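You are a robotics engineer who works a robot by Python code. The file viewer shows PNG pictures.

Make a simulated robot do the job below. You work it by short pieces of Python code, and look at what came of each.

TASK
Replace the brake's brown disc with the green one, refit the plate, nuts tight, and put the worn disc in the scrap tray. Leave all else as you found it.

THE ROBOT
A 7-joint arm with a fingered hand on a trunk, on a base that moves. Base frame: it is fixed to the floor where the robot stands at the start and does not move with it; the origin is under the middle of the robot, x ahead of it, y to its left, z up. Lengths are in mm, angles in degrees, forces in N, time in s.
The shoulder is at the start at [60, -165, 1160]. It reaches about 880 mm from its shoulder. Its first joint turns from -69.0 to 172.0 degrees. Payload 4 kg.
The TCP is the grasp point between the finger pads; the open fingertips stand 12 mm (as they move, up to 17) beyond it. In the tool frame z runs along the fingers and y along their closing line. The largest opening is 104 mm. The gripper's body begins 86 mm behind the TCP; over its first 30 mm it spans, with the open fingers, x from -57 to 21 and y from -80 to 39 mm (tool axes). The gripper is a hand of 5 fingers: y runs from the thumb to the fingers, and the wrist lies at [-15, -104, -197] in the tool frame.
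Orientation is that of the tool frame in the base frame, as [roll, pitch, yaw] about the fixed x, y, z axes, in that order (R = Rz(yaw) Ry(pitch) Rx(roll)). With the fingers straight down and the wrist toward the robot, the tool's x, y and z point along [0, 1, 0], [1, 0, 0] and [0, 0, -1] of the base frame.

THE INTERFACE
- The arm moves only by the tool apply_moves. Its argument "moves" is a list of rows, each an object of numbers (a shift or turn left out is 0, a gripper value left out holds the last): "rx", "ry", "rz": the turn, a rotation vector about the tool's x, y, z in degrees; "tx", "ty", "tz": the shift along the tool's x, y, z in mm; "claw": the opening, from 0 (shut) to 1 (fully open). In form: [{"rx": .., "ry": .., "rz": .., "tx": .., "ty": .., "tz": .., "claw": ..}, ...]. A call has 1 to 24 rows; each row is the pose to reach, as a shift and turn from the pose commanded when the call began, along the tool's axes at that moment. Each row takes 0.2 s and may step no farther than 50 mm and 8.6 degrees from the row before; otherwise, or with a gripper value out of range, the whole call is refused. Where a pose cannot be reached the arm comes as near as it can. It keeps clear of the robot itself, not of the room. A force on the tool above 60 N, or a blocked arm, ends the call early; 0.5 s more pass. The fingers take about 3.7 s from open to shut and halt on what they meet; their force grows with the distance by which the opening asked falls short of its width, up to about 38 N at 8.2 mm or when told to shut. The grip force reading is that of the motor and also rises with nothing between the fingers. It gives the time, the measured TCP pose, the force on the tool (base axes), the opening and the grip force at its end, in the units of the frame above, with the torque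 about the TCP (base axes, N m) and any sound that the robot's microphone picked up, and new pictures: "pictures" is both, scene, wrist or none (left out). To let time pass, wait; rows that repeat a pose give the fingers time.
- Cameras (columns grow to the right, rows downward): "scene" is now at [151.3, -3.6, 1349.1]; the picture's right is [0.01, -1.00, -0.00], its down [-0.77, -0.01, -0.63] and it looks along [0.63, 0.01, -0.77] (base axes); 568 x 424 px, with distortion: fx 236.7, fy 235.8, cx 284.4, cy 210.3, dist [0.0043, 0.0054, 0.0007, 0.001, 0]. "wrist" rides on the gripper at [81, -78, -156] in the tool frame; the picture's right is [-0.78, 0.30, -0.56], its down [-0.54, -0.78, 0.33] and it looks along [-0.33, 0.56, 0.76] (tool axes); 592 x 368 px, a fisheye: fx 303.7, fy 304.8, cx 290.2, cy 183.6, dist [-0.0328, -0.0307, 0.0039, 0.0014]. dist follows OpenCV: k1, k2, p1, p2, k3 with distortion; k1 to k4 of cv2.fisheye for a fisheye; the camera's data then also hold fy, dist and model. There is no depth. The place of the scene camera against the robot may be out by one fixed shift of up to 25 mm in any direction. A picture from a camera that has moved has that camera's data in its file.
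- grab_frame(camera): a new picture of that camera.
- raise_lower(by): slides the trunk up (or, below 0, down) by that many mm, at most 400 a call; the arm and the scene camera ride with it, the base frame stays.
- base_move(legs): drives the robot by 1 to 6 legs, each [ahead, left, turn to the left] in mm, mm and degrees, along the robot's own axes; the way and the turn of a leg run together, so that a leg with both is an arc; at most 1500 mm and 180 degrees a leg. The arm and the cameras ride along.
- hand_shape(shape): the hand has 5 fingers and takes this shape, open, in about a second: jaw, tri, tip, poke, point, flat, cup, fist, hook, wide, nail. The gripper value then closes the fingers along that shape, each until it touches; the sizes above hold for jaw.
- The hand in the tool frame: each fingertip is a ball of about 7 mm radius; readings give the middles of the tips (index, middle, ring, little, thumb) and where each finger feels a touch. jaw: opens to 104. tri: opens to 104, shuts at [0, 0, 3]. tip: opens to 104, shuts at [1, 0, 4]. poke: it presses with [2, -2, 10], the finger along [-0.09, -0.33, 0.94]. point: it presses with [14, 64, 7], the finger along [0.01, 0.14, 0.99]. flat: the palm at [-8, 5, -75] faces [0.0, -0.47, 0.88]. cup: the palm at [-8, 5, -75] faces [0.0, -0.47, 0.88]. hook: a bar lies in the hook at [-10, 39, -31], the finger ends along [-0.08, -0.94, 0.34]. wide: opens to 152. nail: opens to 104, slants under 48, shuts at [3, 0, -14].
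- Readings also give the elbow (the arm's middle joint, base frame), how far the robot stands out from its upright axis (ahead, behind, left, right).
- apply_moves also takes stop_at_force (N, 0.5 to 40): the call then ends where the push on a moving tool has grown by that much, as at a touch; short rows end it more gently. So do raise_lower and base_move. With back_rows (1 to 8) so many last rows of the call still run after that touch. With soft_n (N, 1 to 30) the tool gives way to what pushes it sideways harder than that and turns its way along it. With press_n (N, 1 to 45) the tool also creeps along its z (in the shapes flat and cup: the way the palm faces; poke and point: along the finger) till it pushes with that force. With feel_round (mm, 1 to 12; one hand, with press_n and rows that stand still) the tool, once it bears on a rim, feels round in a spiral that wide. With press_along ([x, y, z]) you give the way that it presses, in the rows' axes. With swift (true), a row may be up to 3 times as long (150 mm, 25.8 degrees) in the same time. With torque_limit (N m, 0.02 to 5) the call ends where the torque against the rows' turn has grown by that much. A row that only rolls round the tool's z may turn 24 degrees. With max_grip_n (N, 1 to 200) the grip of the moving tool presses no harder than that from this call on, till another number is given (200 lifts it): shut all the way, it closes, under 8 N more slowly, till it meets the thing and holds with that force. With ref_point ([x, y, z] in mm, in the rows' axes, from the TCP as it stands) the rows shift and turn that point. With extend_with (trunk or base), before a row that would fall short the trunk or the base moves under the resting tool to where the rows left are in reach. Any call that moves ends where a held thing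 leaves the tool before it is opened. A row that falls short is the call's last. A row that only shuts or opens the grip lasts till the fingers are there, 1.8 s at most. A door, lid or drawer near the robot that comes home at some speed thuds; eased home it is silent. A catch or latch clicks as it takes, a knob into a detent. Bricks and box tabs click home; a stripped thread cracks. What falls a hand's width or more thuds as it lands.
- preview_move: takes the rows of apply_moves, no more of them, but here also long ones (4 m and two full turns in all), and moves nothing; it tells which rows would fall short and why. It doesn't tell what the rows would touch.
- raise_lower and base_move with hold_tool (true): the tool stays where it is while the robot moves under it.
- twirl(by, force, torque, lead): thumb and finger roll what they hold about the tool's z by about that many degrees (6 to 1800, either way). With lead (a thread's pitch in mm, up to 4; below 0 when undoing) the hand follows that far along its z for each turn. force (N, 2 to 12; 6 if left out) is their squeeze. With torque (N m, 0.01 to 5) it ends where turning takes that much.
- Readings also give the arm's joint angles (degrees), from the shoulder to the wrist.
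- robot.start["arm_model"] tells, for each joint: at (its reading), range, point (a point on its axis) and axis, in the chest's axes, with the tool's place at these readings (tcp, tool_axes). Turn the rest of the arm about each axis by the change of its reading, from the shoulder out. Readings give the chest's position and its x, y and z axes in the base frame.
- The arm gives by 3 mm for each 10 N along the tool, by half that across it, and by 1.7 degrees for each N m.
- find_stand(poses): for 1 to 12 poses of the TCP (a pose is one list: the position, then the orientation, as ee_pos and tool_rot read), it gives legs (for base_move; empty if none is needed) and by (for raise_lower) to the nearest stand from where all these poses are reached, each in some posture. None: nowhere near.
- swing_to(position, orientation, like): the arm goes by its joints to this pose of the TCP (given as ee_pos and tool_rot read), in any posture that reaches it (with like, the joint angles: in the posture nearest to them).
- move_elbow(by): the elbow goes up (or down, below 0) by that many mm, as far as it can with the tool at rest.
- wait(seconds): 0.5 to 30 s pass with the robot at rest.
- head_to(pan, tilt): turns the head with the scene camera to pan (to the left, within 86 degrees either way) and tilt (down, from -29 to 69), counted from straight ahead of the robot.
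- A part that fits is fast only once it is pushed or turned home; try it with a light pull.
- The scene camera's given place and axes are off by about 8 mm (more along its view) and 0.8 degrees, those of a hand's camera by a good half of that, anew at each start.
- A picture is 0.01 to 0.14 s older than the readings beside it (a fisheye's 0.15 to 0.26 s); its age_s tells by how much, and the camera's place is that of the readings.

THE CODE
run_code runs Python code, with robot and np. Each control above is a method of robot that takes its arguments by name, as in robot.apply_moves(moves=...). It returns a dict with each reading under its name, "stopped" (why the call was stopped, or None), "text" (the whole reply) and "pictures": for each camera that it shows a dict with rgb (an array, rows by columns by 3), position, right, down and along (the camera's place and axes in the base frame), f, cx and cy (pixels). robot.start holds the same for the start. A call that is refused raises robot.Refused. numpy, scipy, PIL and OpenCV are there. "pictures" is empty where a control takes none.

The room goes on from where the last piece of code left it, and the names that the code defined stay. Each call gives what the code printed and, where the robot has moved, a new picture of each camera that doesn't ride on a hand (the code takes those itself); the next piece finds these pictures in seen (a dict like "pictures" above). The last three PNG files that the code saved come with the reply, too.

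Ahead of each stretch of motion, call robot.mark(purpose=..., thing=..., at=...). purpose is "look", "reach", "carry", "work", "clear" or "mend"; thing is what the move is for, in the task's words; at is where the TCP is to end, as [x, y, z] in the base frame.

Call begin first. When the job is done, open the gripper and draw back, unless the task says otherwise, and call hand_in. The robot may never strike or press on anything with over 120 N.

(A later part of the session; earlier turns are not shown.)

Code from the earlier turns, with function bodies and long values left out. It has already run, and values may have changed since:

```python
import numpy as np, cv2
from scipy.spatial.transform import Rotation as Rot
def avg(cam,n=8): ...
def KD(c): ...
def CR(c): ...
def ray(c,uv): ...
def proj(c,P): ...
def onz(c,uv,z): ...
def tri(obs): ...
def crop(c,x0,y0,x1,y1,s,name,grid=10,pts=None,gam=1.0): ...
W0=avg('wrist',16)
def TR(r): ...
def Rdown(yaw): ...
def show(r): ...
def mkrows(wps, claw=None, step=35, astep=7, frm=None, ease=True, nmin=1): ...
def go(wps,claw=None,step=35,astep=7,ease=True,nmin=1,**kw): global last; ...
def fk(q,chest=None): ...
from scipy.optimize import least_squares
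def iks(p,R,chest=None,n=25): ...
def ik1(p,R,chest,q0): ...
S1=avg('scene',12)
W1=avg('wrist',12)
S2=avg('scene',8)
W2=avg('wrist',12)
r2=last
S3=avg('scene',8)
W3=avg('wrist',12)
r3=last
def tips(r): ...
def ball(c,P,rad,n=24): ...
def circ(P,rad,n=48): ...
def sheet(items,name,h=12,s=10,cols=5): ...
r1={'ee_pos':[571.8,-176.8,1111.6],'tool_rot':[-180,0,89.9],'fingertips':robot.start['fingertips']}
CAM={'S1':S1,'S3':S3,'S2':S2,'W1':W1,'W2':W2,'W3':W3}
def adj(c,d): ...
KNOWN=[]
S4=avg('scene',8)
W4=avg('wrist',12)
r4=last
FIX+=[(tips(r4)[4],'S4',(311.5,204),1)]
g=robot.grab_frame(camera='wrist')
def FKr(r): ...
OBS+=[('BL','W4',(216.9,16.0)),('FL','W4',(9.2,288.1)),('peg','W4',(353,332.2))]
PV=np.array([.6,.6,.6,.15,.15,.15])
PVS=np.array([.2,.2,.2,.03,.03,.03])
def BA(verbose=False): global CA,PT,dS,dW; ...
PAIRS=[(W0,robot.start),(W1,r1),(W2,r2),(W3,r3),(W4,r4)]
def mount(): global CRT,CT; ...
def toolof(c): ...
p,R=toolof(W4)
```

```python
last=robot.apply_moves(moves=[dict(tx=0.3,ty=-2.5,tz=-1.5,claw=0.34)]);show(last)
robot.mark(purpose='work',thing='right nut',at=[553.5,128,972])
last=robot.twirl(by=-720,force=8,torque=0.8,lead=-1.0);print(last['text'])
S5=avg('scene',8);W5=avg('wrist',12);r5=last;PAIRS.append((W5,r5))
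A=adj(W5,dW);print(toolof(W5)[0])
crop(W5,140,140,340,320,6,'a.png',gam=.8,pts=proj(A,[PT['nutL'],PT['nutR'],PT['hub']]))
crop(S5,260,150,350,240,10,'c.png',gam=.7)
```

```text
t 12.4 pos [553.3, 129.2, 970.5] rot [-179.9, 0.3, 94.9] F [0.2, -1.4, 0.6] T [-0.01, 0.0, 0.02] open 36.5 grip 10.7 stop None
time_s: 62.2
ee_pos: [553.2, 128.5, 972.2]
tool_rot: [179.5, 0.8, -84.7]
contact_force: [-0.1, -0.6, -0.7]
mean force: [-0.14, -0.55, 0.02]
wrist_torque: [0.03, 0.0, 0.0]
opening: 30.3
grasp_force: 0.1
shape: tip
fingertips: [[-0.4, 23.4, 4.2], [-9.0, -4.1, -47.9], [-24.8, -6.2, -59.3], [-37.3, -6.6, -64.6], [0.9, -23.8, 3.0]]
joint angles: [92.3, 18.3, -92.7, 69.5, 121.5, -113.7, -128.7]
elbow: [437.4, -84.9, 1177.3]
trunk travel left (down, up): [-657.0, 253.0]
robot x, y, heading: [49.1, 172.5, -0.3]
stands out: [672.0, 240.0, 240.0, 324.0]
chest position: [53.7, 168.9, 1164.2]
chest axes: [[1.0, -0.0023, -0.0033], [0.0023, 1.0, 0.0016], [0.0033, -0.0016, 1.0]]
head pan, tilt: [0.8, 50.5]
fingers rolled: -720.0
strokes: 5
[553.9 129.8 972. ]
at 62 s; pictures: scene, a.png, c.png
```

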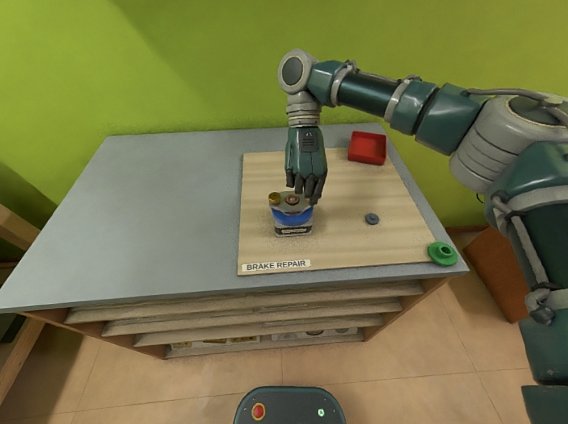

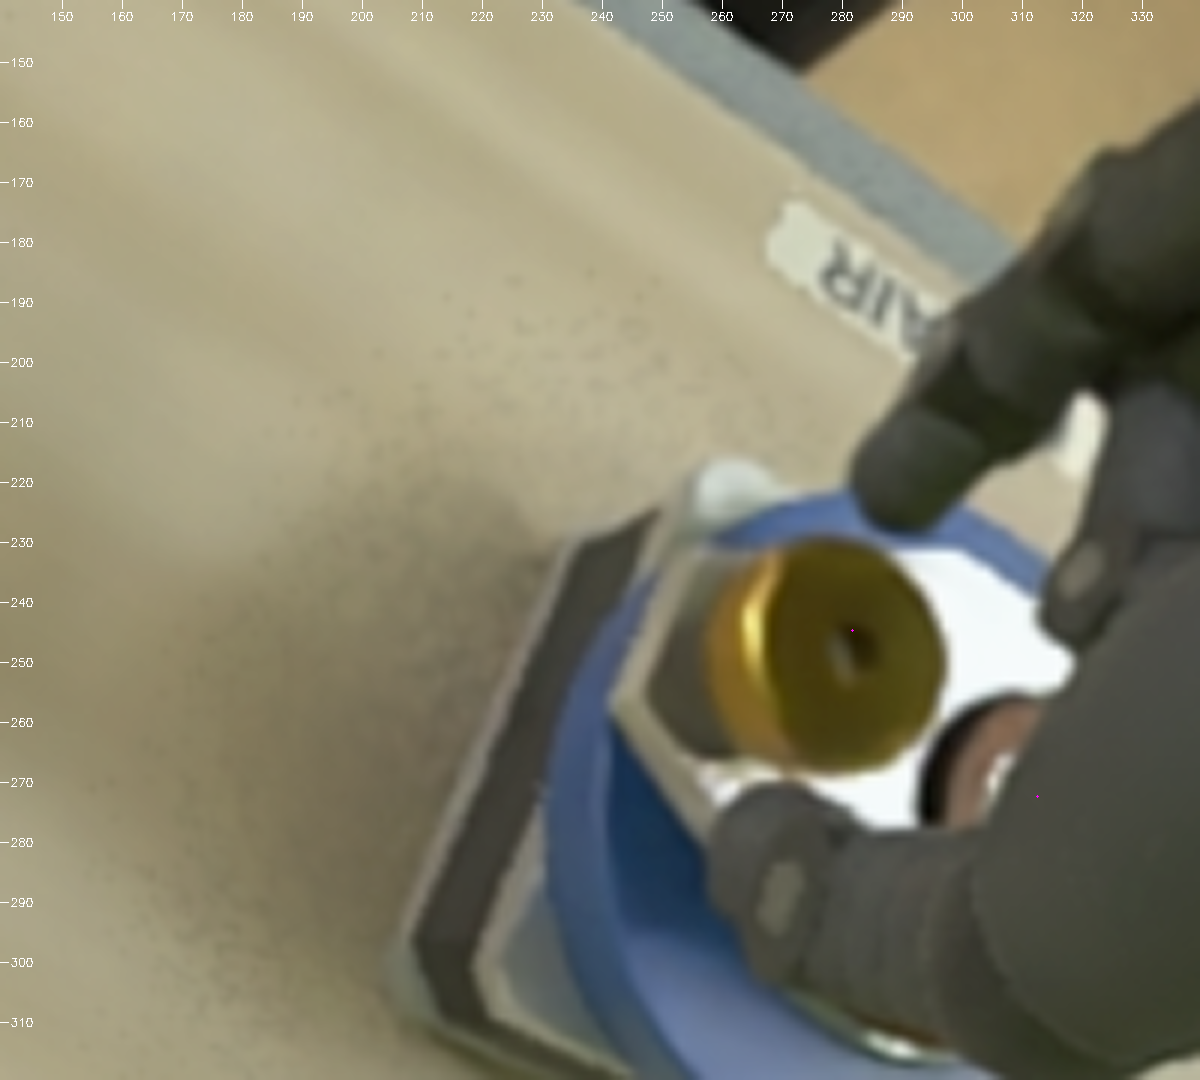

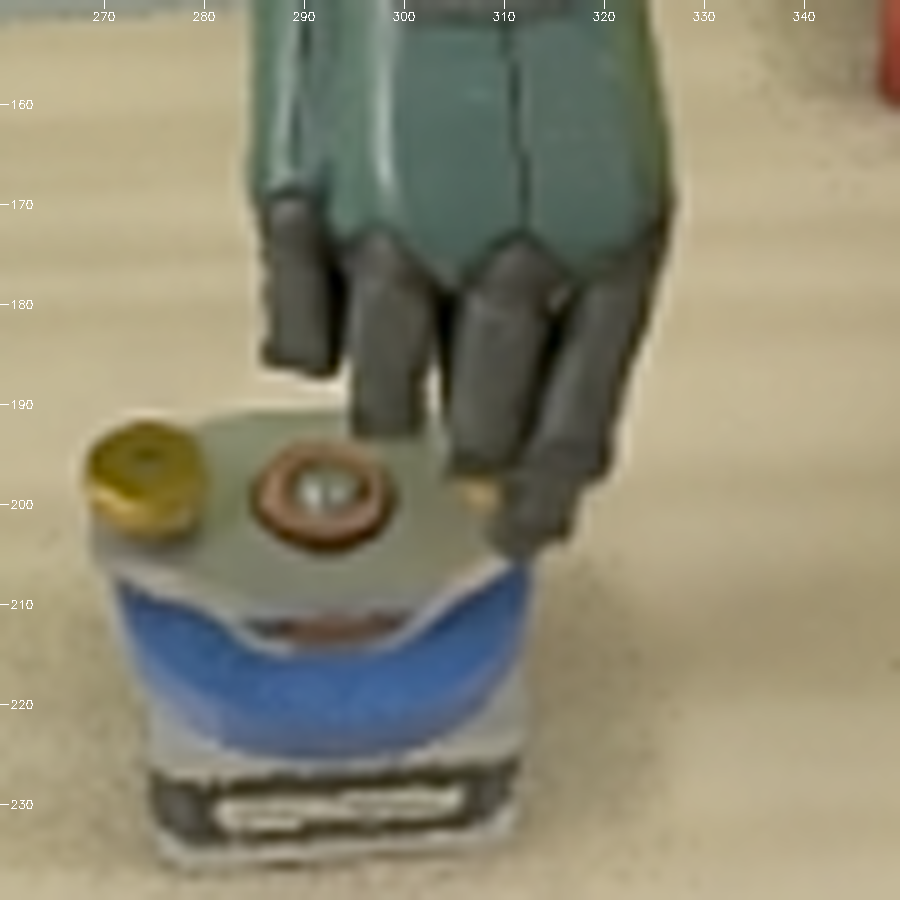

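```python
crop(W5,0,0,592,368,2,'w.png',grid=50,pts=proj(A,[PT[n] for n in ('lab','peg','nutR')]))
PT['lab2']=onz(CA['W3'],(155.5,346),871.6)
PT['green']=onz(CA['W1'],(150.3,343.3),890)
it=[]
for n in ('lab','lab2','peg','green'):
    for k,c in (('W1',CA['W1']),('W2',CA['W2']),('W3',CA['W3']),('W5',A),('S1',CA['S1'])):
        it.append((n+k,c,proj(c,PT[n])))
sheet(it,'a.png')
crop(W5,225,205,325,295,12,'b.png',gam=.7)
```

```text
at 62 s; pictures: w.png, a.png, b.png
```

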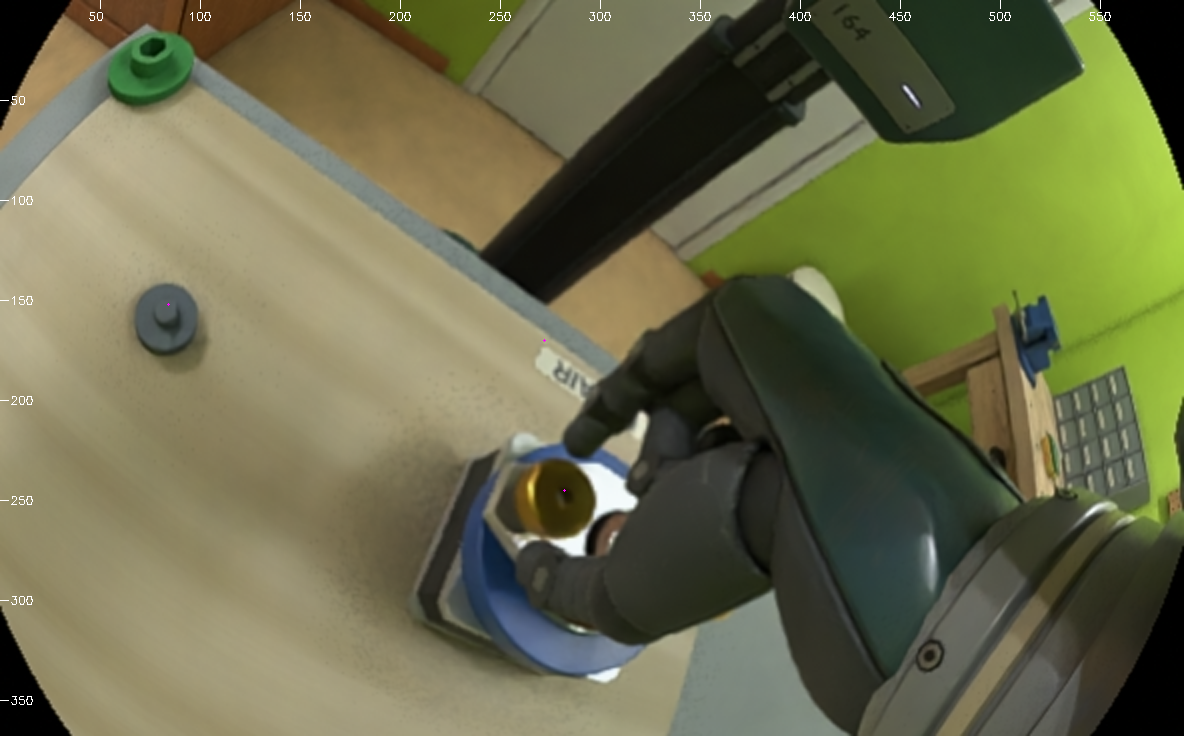

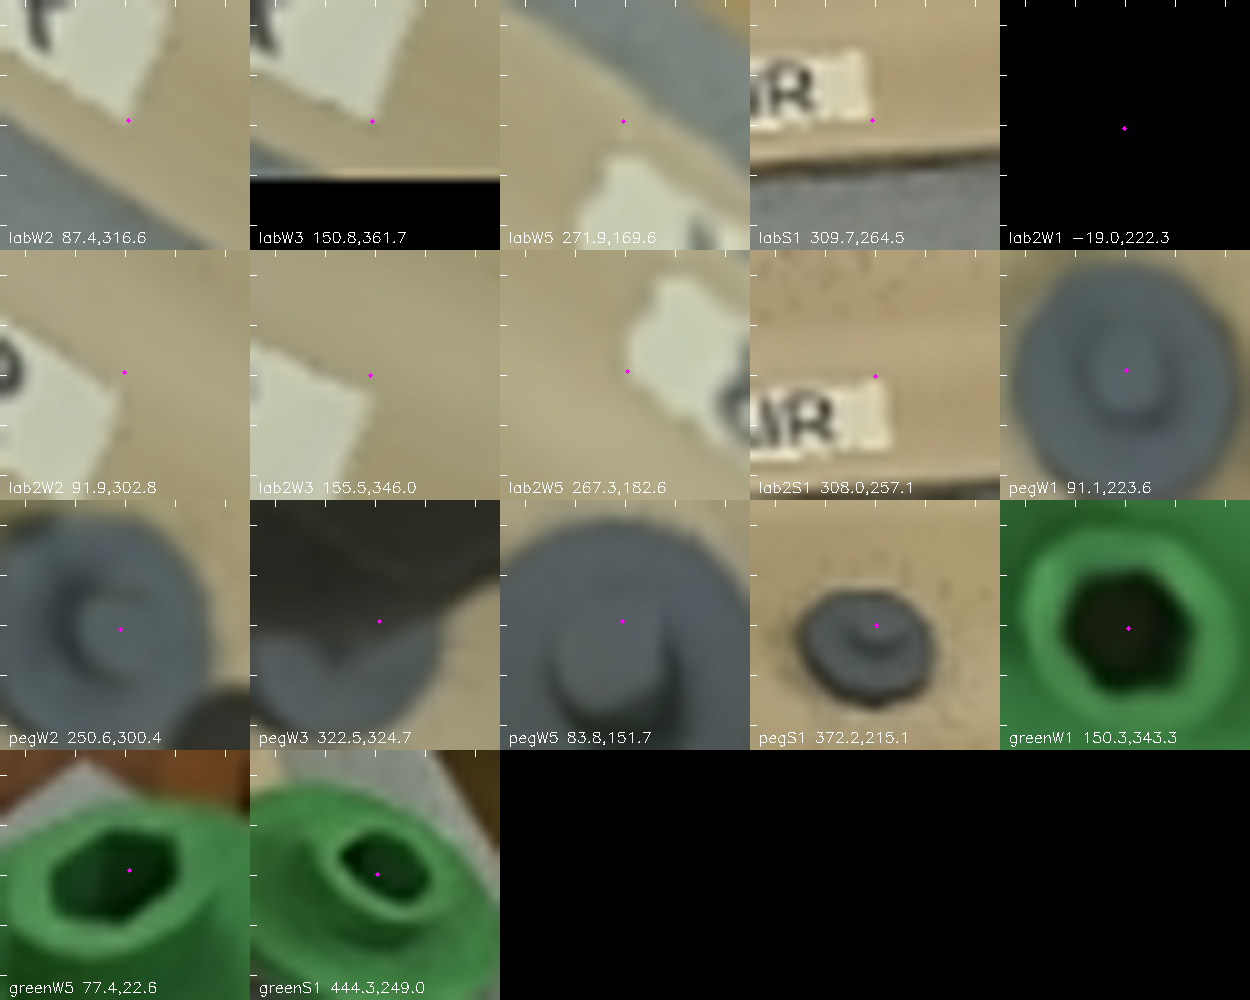

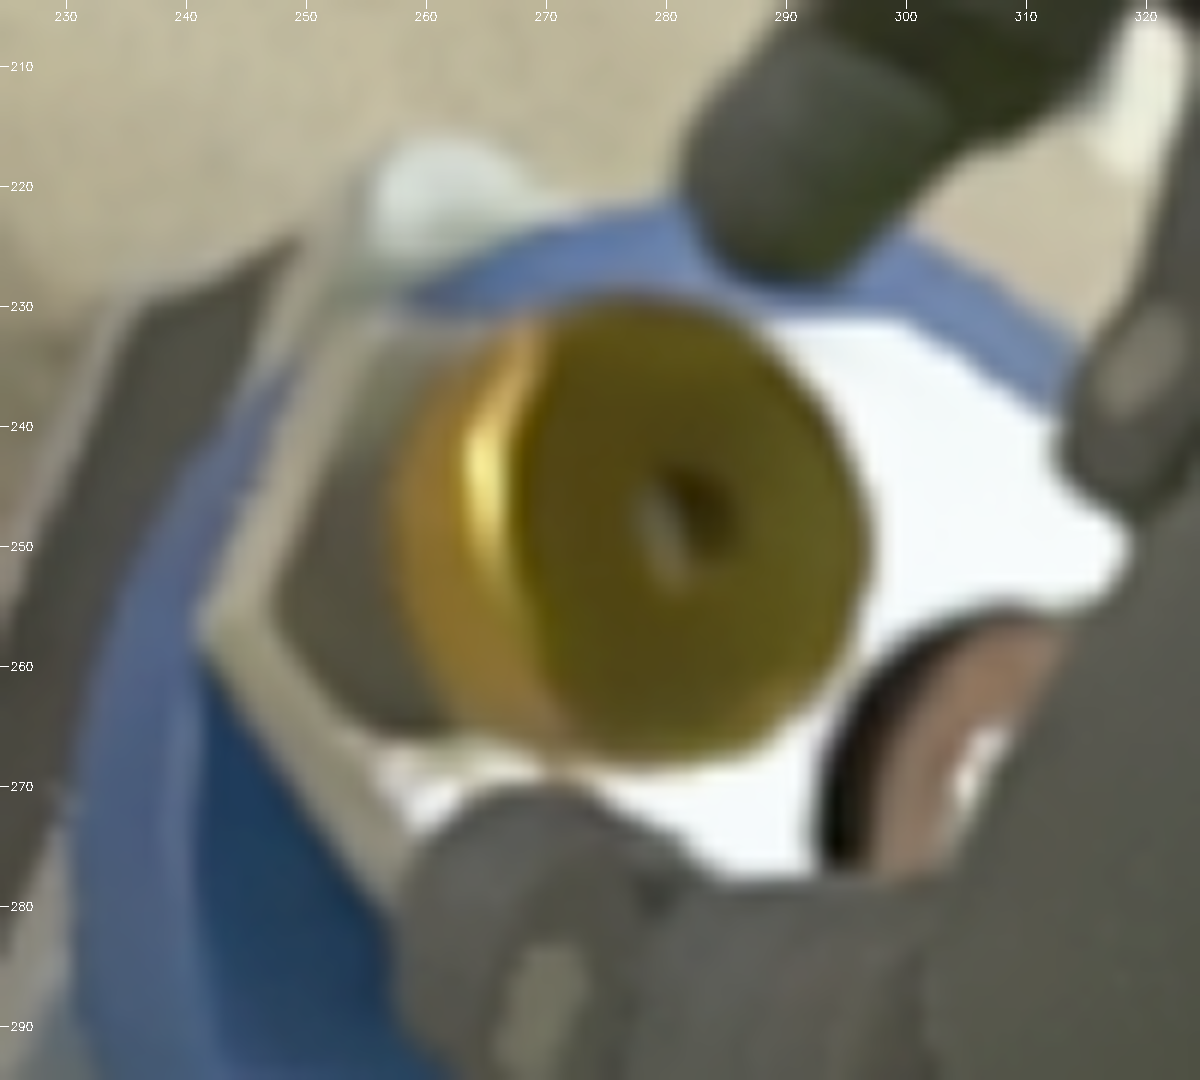

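```python
CAM.update(W5=W5,S5=S5)
OBS+=[('lab','W5',(271.2,172.0)),('lab2','W2',(91.7,304.4)),('lab2','W3',(155.9,347.7)),('lab2','W5',(266.5,183.0)),('lab2','S1',(309.1,257.4)),('peg','W5',(82.8,155.0)),
('green','W1',(150.2,343.5)),('green','W5',(75.9,23.2)),('green','S1',(445.1,248.3)),('nutL','S5',(273.8,195.3)),('hub','S5',(291.8,198.6)),
('pFR','W5',(299.8,231.2)),('pFR','W4',(229,275.3)),('pFR','W3',(199,267.3)),('pFR','W2',(112.3,226.3))]
FIX+=[(tips(r5)[0],'S5',(311.8,202.3),1)]
BA(True);mount()
for z in (970,972,974,976): print(onz(CA['W5'],(282,248.3),z))
```

```text
cost 64.2603109454893 dW [ 3.77 -1.35 -3.86  0.89  0.15  0.19] [0.89 0.8  1.18 0.18 0.17 0.16] dS [-6.03  3.92  2.79 -0.22 -0.43  0.18] [2.12 2.06 1.82 0.22 0.23 0.19]
W1 [ 0.25  0.3  -0.17 -0.08  0.04  0.03]
W2 [-0.37 -0.52  0.21  0.05 -0.01 -0.04]
W3 [ 0.41  0.32  0.47  0.01  0.07 -0.07]
W4 [-0.14 -0.13 -0.65  0.14 -0.14 -0.06]
W5 [-0.04 -0.01  0.02 -0.    0.07  0.16]
BL [829.7 322.7 871.3] [2.  1.6 1.6]
FL [410.7 284.5 871.2] [1.  1.  1.6]
far [1030.  -164.8  860. ] [8.1 2.5 6. ]
green [ 463.5 -164.   892.6] [1.1 1.1 1.6]
hub [550.  167.1 959.3] [0.7 0.6 1.5]
lab [432.4 126.6 871.4] [0.7 0.7 1.5]
lab2 [448.8 128.3 871.7] [0.7 0.7 1.6]
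nutL [546.4 205.4 972.9] [0.7 0.6 1.3]
nutR [553.3 128.7 972.9] [0.6 0.6 1.3]
pFR [524.8 146.4 953. ] [0.5 0.5 1.3]
peg [558.9 -31.9 884.8] [0.7 0.7 1.4]
[ 0.5 -0.6 -0.1  0.7 -0.8  0.1 -0.1  0.1 -0.2 -0.3  0.2  0.3  0.2 -0.7
 -0.5 -0.3 -0.1 -0.3 -0.5 -0.9  0.2  0.1  1.   0.5 -0.6  0.7  0.4  0.2
 -0.7 -0.2  0.1  0.2  0.3  0.3  0.7  0.5  0.5  0.6 -1.  -0.2  1.4 -0.3
 -0.3  0.1 -0.4  0.5  1.1  0.2 -0.  -0.3  0.  -0.   0.   0.  -0.9 -0.9
 -0.3  0.4 -0.7 -0.4  0.4  0.1 -0.5  0.2 -0.4 -1.4 -0.2 -0.8  0.8  0.
  0.2  0.   0.3 -0.2 -1.5  0.5 -0.2 -0.6  0.5  0.   0.7  0.5  0.2 -0.5
  0.9  0.5  0.1 -0.  -0.2  1.   1.9  1.6 -2.1  0.1 -0.1 -1.3  0.4  0.2
  0.6  0.4  0.  -1.3 -0.4 -0.6 -0.5  1.4 -0.3 -0.3  0.5  0.4  0.8 -0.7
 -0.2  0.5 -0.8  0.6]
[554.4 130.5 970. ]
[555.4 129.5 972. ]
[556.5 128.6 974. ]
[557.6 127.6 976. ]
at 62 s; pictures: none, as the robot has not moved
```

```python
def snap(n=10):
    global S,W,A
    S=avg('scene',6);W=avg('wrist',n);A=adj(W,dW);PAIRS.append((W,last));mount()
    p,R=toolof(W);print('tool by cam',p,Rot.from_matrix(R).as_euler('xyz',degrees=True))
    return S,W,last
robot.mark(purpose='work',thing='right nut',at=[553.5,128,977])
last=robot.twirl(by=-1440,force=6,lead=-1.25);print(last['text'])
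S6,W6,r6=snap()
crop(W,225,205,325,295,12,'b.png',gam=.7)
```

```text
time_s: 129.2
ee_pos: [554.9, 126.9, 982.0]
tool_rot: [179.2, 2.6, -54.9]
contact_force: [-0.8, 0.3, -0.5]
wrist_torque: [-0.02, 0.0, 0.0]
opening: 23.4
grasp_force: 3.1
shape: tip
fingertips: [[-0.8, 17.1, 4.4], [-8.0, -3.9, -53.8], [-24.8, -5.3, -61.9], [-36.4, -6.4, -67.4], [0.0, -19.4, 2.1]]
touch: [[-0.5, 11.5, 3.9], -, -, -, [-0.1, -13.3, 1.9]]
joint angles: [102.2, 12.7, -107.7, 70.9, 121.7, -115.0, -159.1]
elbow: [436.8, -52.0, 1227.4]
trunk travel left (down, up): [-659.0, 251.0]
robot x, y, heading: [49.1, 172.5, -0.3]
stands out: [652.0, 240.0, 240.0, 299.0]
chest position: [53.8, 169.1, 1164.1]
chest axes: [[1.0, -0.0023, -0.0033], [0.0023, 1.0, 0.0014], [0.0033, -0.0014, 1.0]]
head pan, tilt: [0.8, 50.5]
fingers rolled: -930.0
strokes: 6
stopped: it has come off its thread and is still held
tool by cam [555.9 128.7 981.5] [179.1   2.7 -54.8]
at 129 s; pictures: scene, b.png
```

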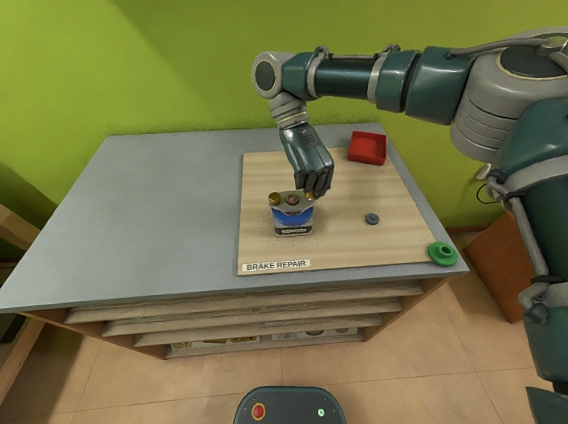

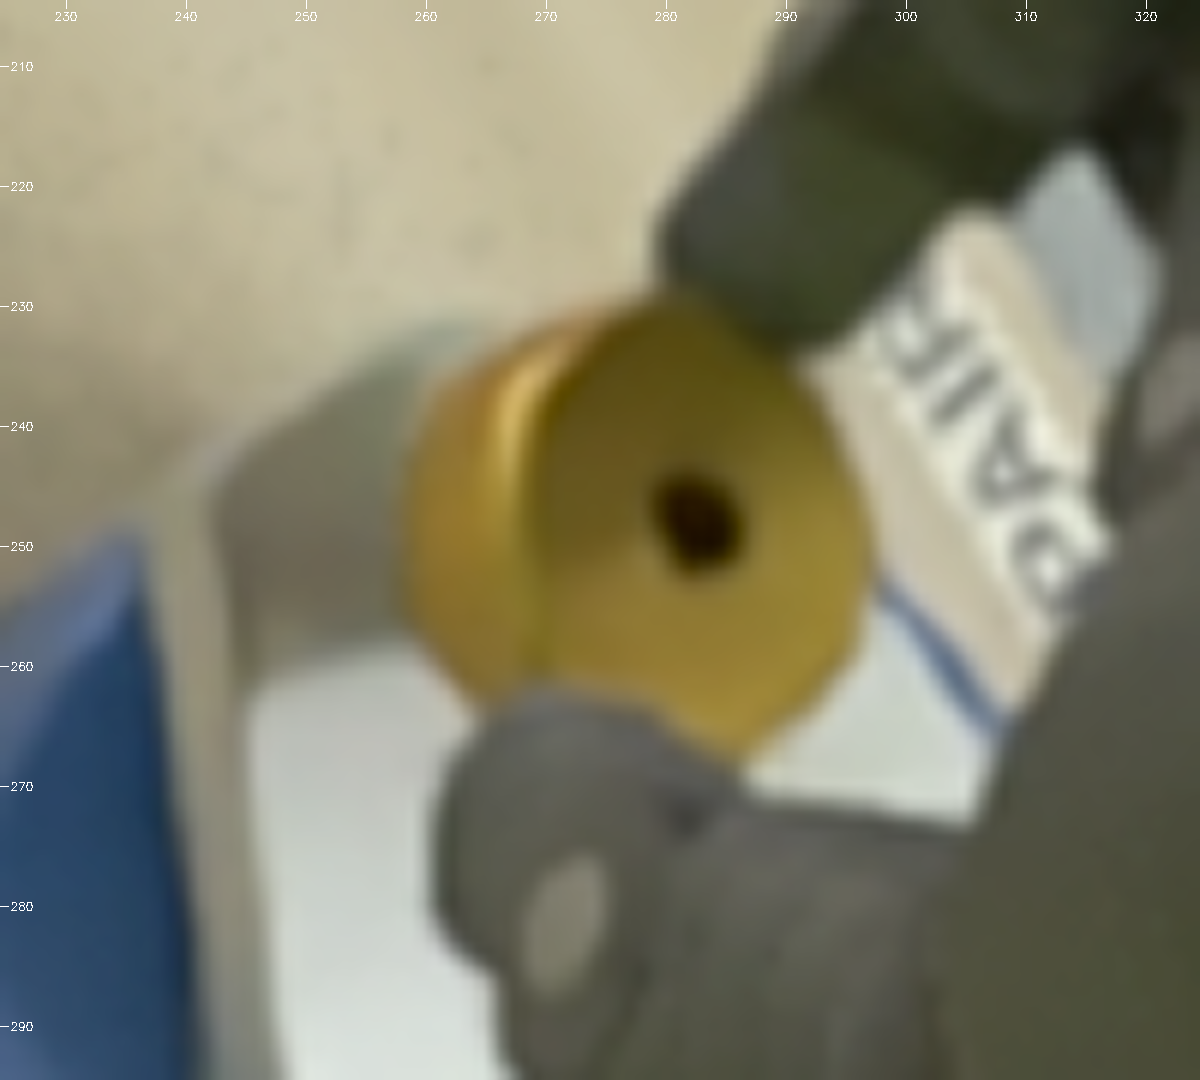

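```python
robot.mark(purpose='carry',thing='right nut',at=[545,15,892])
last=robot.apply_moves(moves=[dict(tz=-z) for z in (4,9,15,22,28)],stop_at_force=5);print(last['text'])
S7,W7,r7=snap()
crop(W,200,190,330,310,9,'b.png',gam=.7)
crop(S,260,150,350,240,10,'c.png',gam=.7)
```

```text
time_s: 130.8
ee_pos: [556.2, 129.0, 1011.4]
tool_rot: [179.2, 2.6, -54.9]
contact_force: [-0.2, -0.8, -0.4]
wrist_torque: [-0.03, -0.02, 0.0]
opening: 20.9
grasp_force: 16.9
shape: tip
fingertips: [[0.9, 15.6, 3.7], [-8.6, -3.7, -58.5], [-25.2, -4.9, -64.5], [-36.8, -5.3, -69.8], [0.8, -18.0, 2.1]]
touch: [[1.2, 11.8, 4.5], -, -, -, [-0.5, -13.3, 3.0]]
joint angles: [106.6, 11.8, -110.3, 70.2, 125.8, -115.6, -160.4]
elbow: [435.1, -44.0, 1253.9]
joints allow a turn about the tool's z of: [160.0, -10.0]
trunk travel left (down, up): [-659.0, 251.0]
robot x, y, heading: [49.1, 172.5, -0.3]
stands out: [653.0, 240.0, 240.0, 295.0]
chest position: [53.7, 169.3, 1164.0]
chest axes: [[1.0, -0.0023, -0.0033], [0.0023, 1.0, 0.0012], [0.0033, -0.0012, 1.0]]
head pan, tilt: [0.8, 50.5]
tool by cam [ 556.5  130.4 1009.9] [179.1   2.6 -54.9]
at 131 s; pictures: scene, b.png, c.png
```

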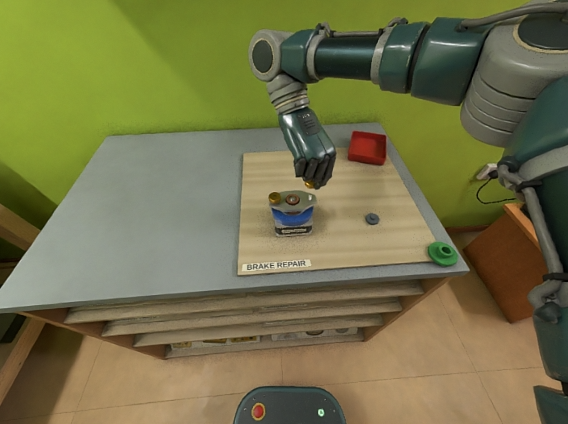

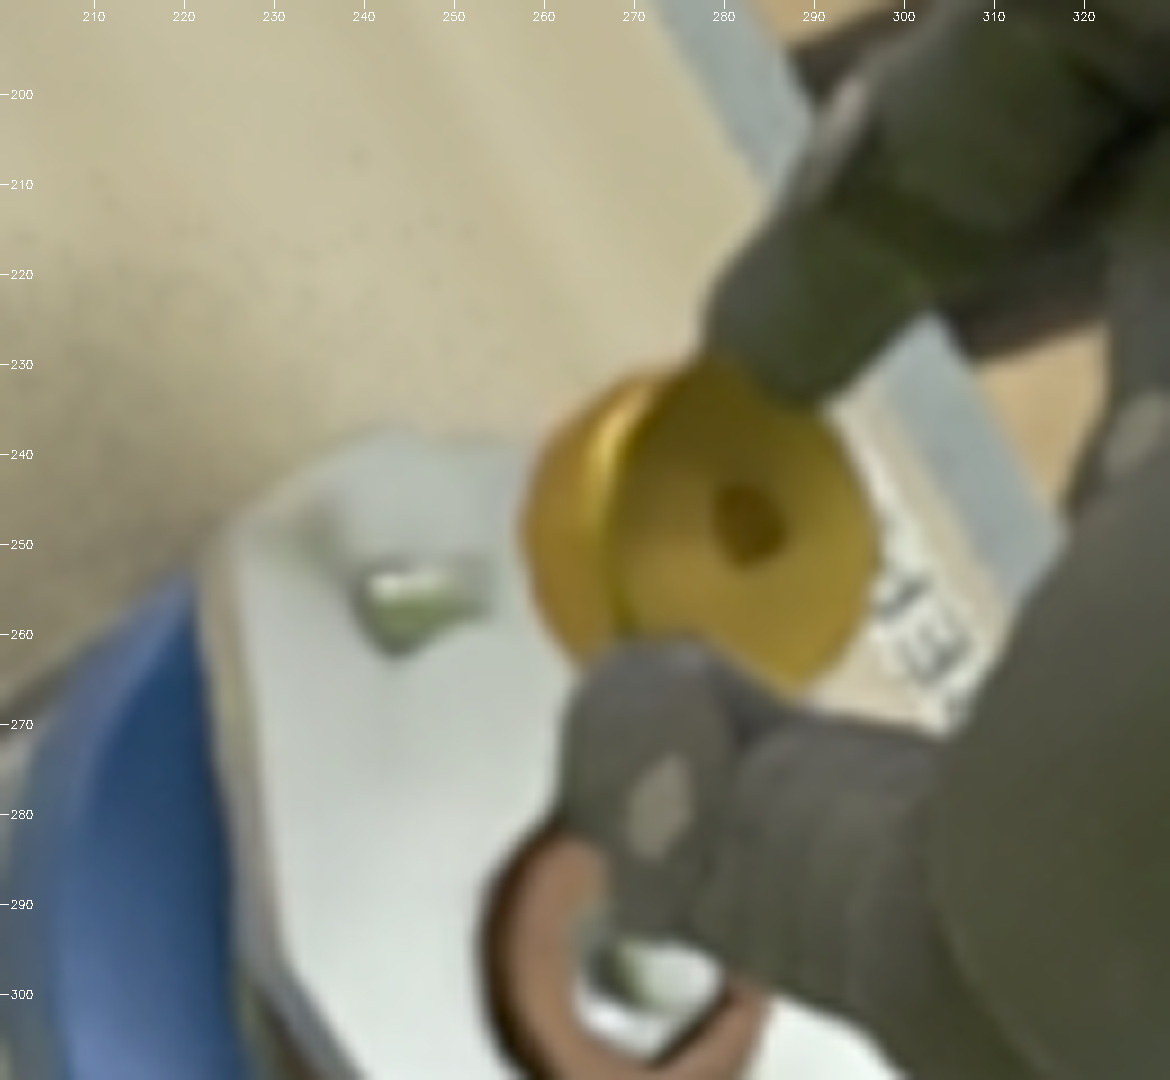

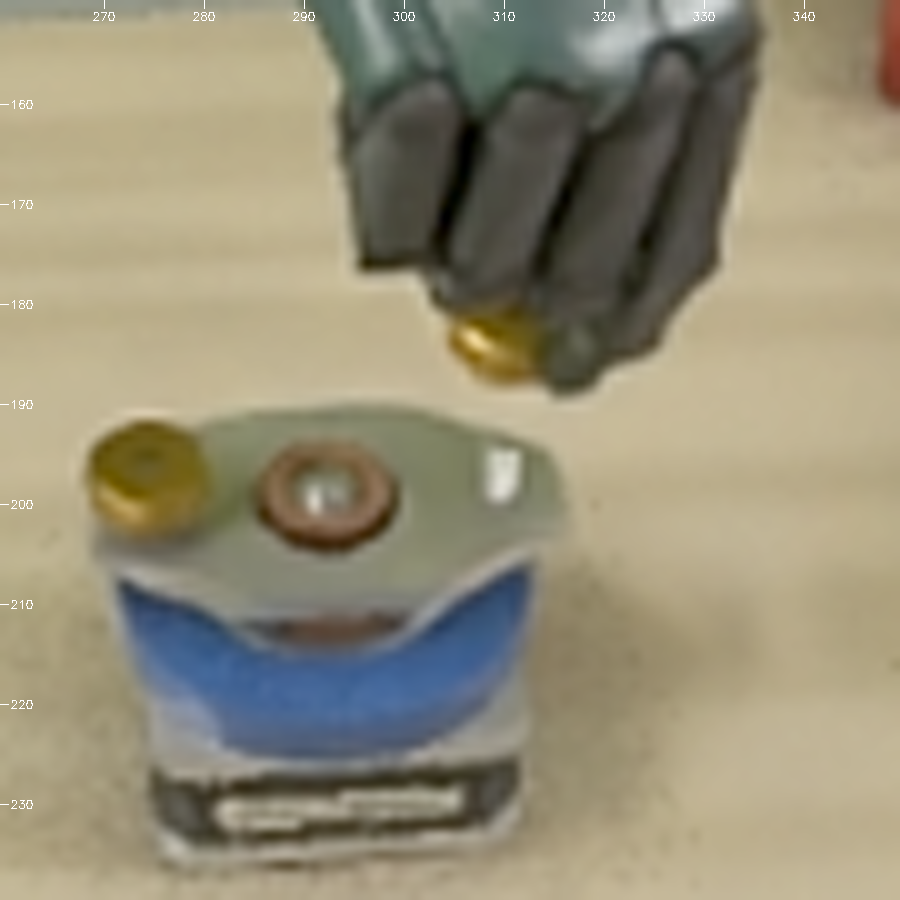

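```python
go([([548,55,1000],Rdown(165))],astep=7.7)
go([([545,20,950],Rdown(105)),([545,15,903],Rdown(95))],astep=7.7,step=18)
print(last['joint angles'])
S8,W8,r8=snap()
crop(W,0,0,592,368,2,'w.png',grid=50,pts=proj(A,[PT[n] for n in ('lab','lab2','peg','nutR','nutL','hub')]))
crop(W,200,190,330,310,9,'b.png',gam=.7)
```

```text
t 135.4 pos [547.0, 53.9, 999.4] rot [179.7, -0.2, 164.8] F [1.0, 0.2, -0.7] T [-0.03, -0.01, -0.03] open 20.3 grip 17.0 stop None
t 138.3 pos [546.2, 10.9, 903.4] rot [179.7, 0.3, 95.2] F [0.1, -0.9, -0.7] T [0.02, -0.02, 0.03] open 20.2 grip 17.2 stop None
[108.4, 57.3, -124.4, 125.6, 47.4, -56.1, 79.5]
tool by cam [546.5  12.  902.9] [179.7   0.2  95.2]
at 138 s; pictures: scene, w.png, b.png
```

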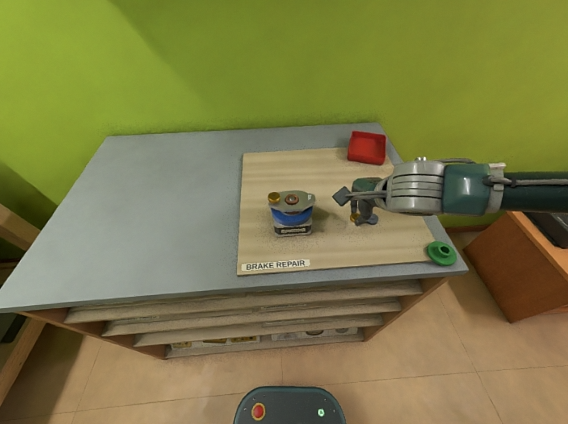

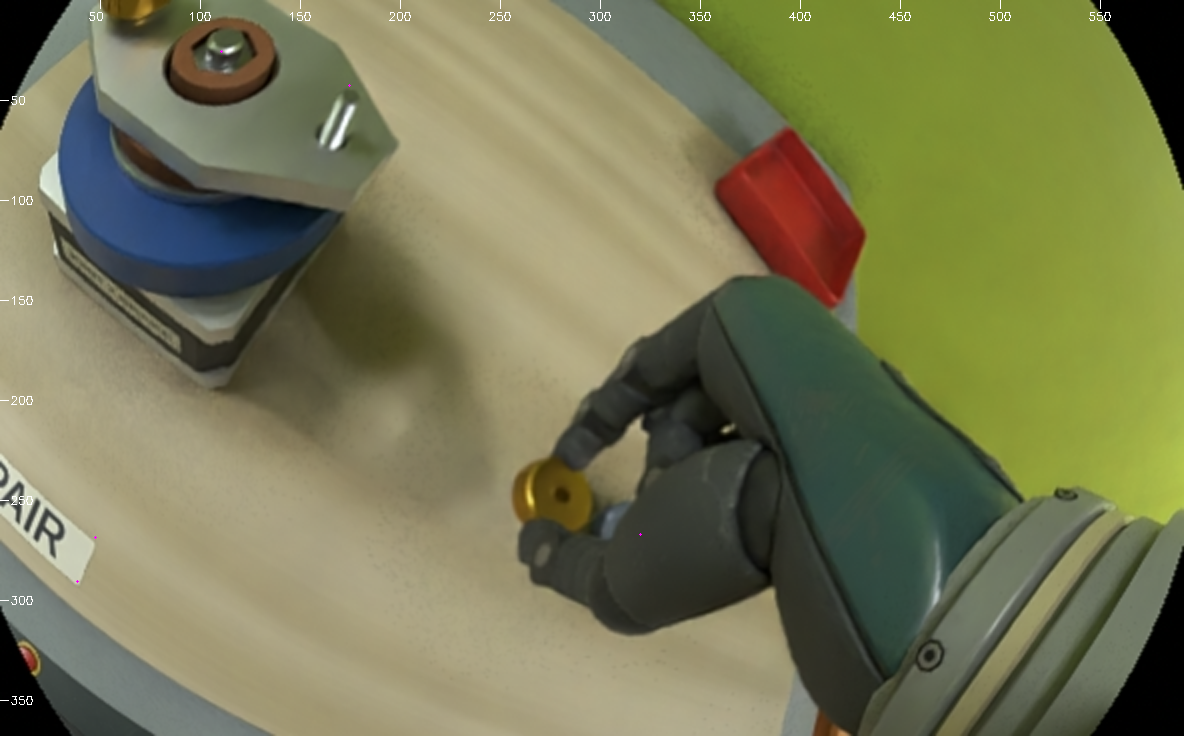

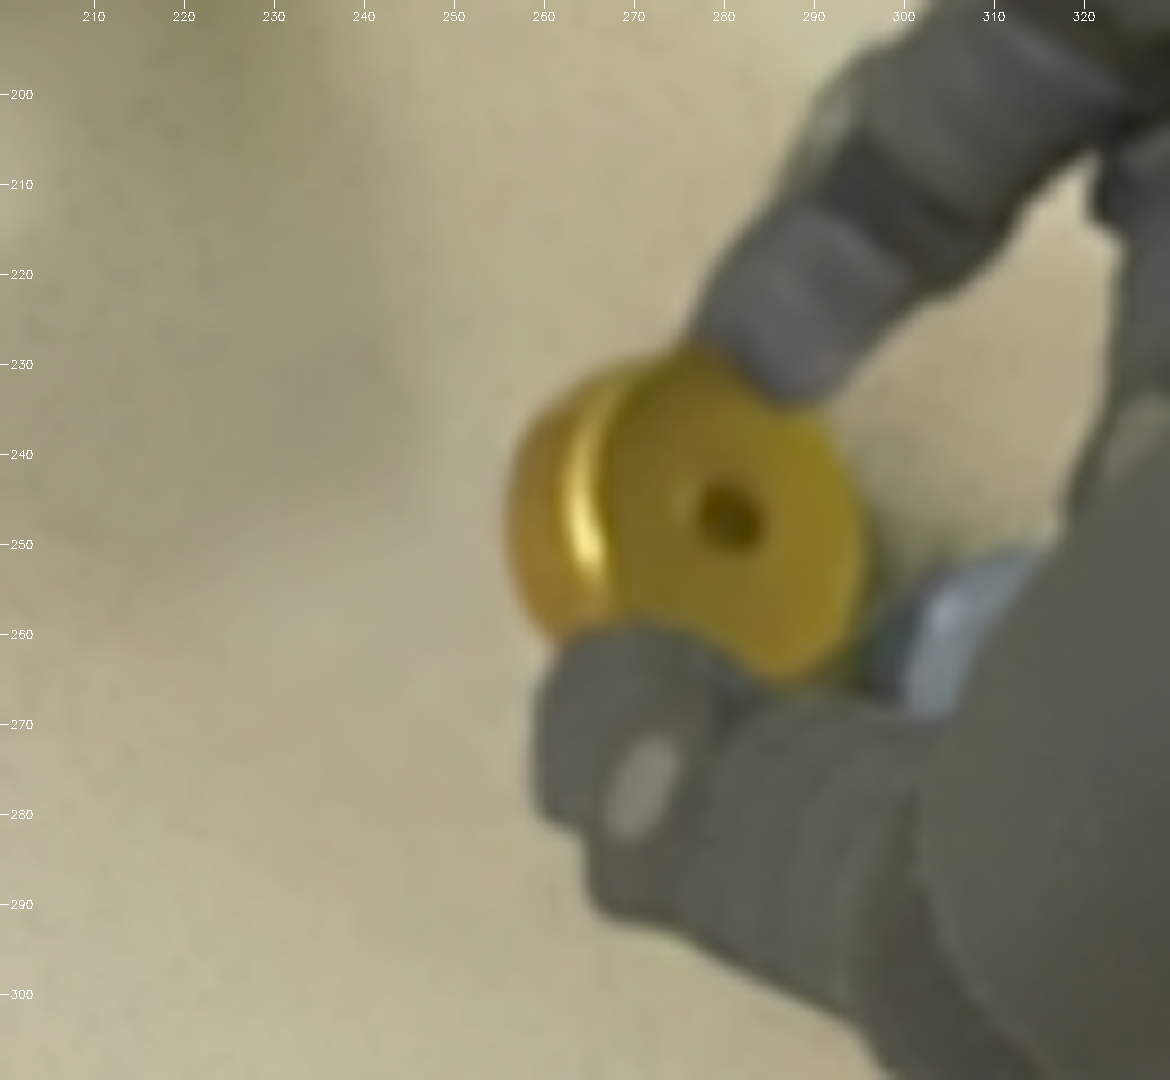

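```python
crop(W8,10,0,210,200,6,'a.png',gam=.8)
last=robot.apply_moves(moves=[dict(tx=min(4,z),tz=z) for z in (4,8,10,11.5,13,14.5,16,17.5,19,20.5,22)],stop_at_force=2);print(last['text'])
S9,W9,r9=snap()
crop(W,200,190,330,310,9,'b.png',gam=.7)
crop(S,330,190,390,250,14,'c.png',gam=.7)
```

```text
time_s: 140.5
ee_pos: [546.6, 15.9, 887.9]
tool_rot: [179.8, 0.4, 95.3]
contact_force: [0.4, -0.2, 0.4]
wrist_torque: [0.0, 0.0, 0.03]
opening: 20.2
grasp_force: 21.2
shape: tip
fingertips: [[-0.3, 16.1, 4.1], [-8.6, -3.7, -58.5], [-25.4, -3.5, -66.1], [-36.8, -5.3, -69.8], [3.2, -18.6, 3.1]]
touch: [[0.1, 11.9, 3.9], -, -, -, [3.3, -13.2, 3.4]]
joint angles: [105.8, 56.2, -124.2, 125.0, 44.6, -55.9, 81.4]
elbow: [308.1, -268.7, 1208.0]
joints allow a turn about the tool's z of: [110.0, -30.0]
trunk travel left (down, up): [-659.0, 251.0]
robot x, y, heading: [49.1, 172.5, -0.3]
stands out: [541.0, 240.0, 240.0, 517.0]
chest position: [52.8, 166.0, 1164.1]
chest axes: [[1.0, -0.0022, -0.0023], [0.0023, 1.0, 0.0029], [0.0023, -0.0029, 1.0]]
head pan, tilt: [0.8, 50.5]
stopped in row 9: the force on the tool changed by as much as was asked; the commanded pose now lies on the row's line, as far along as the tool got
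tool by cam [547.1  15.9 887.9] [179.8   0.3  95.2]
at 140 s; pictures: scene, a.png, b.png, c.png
```

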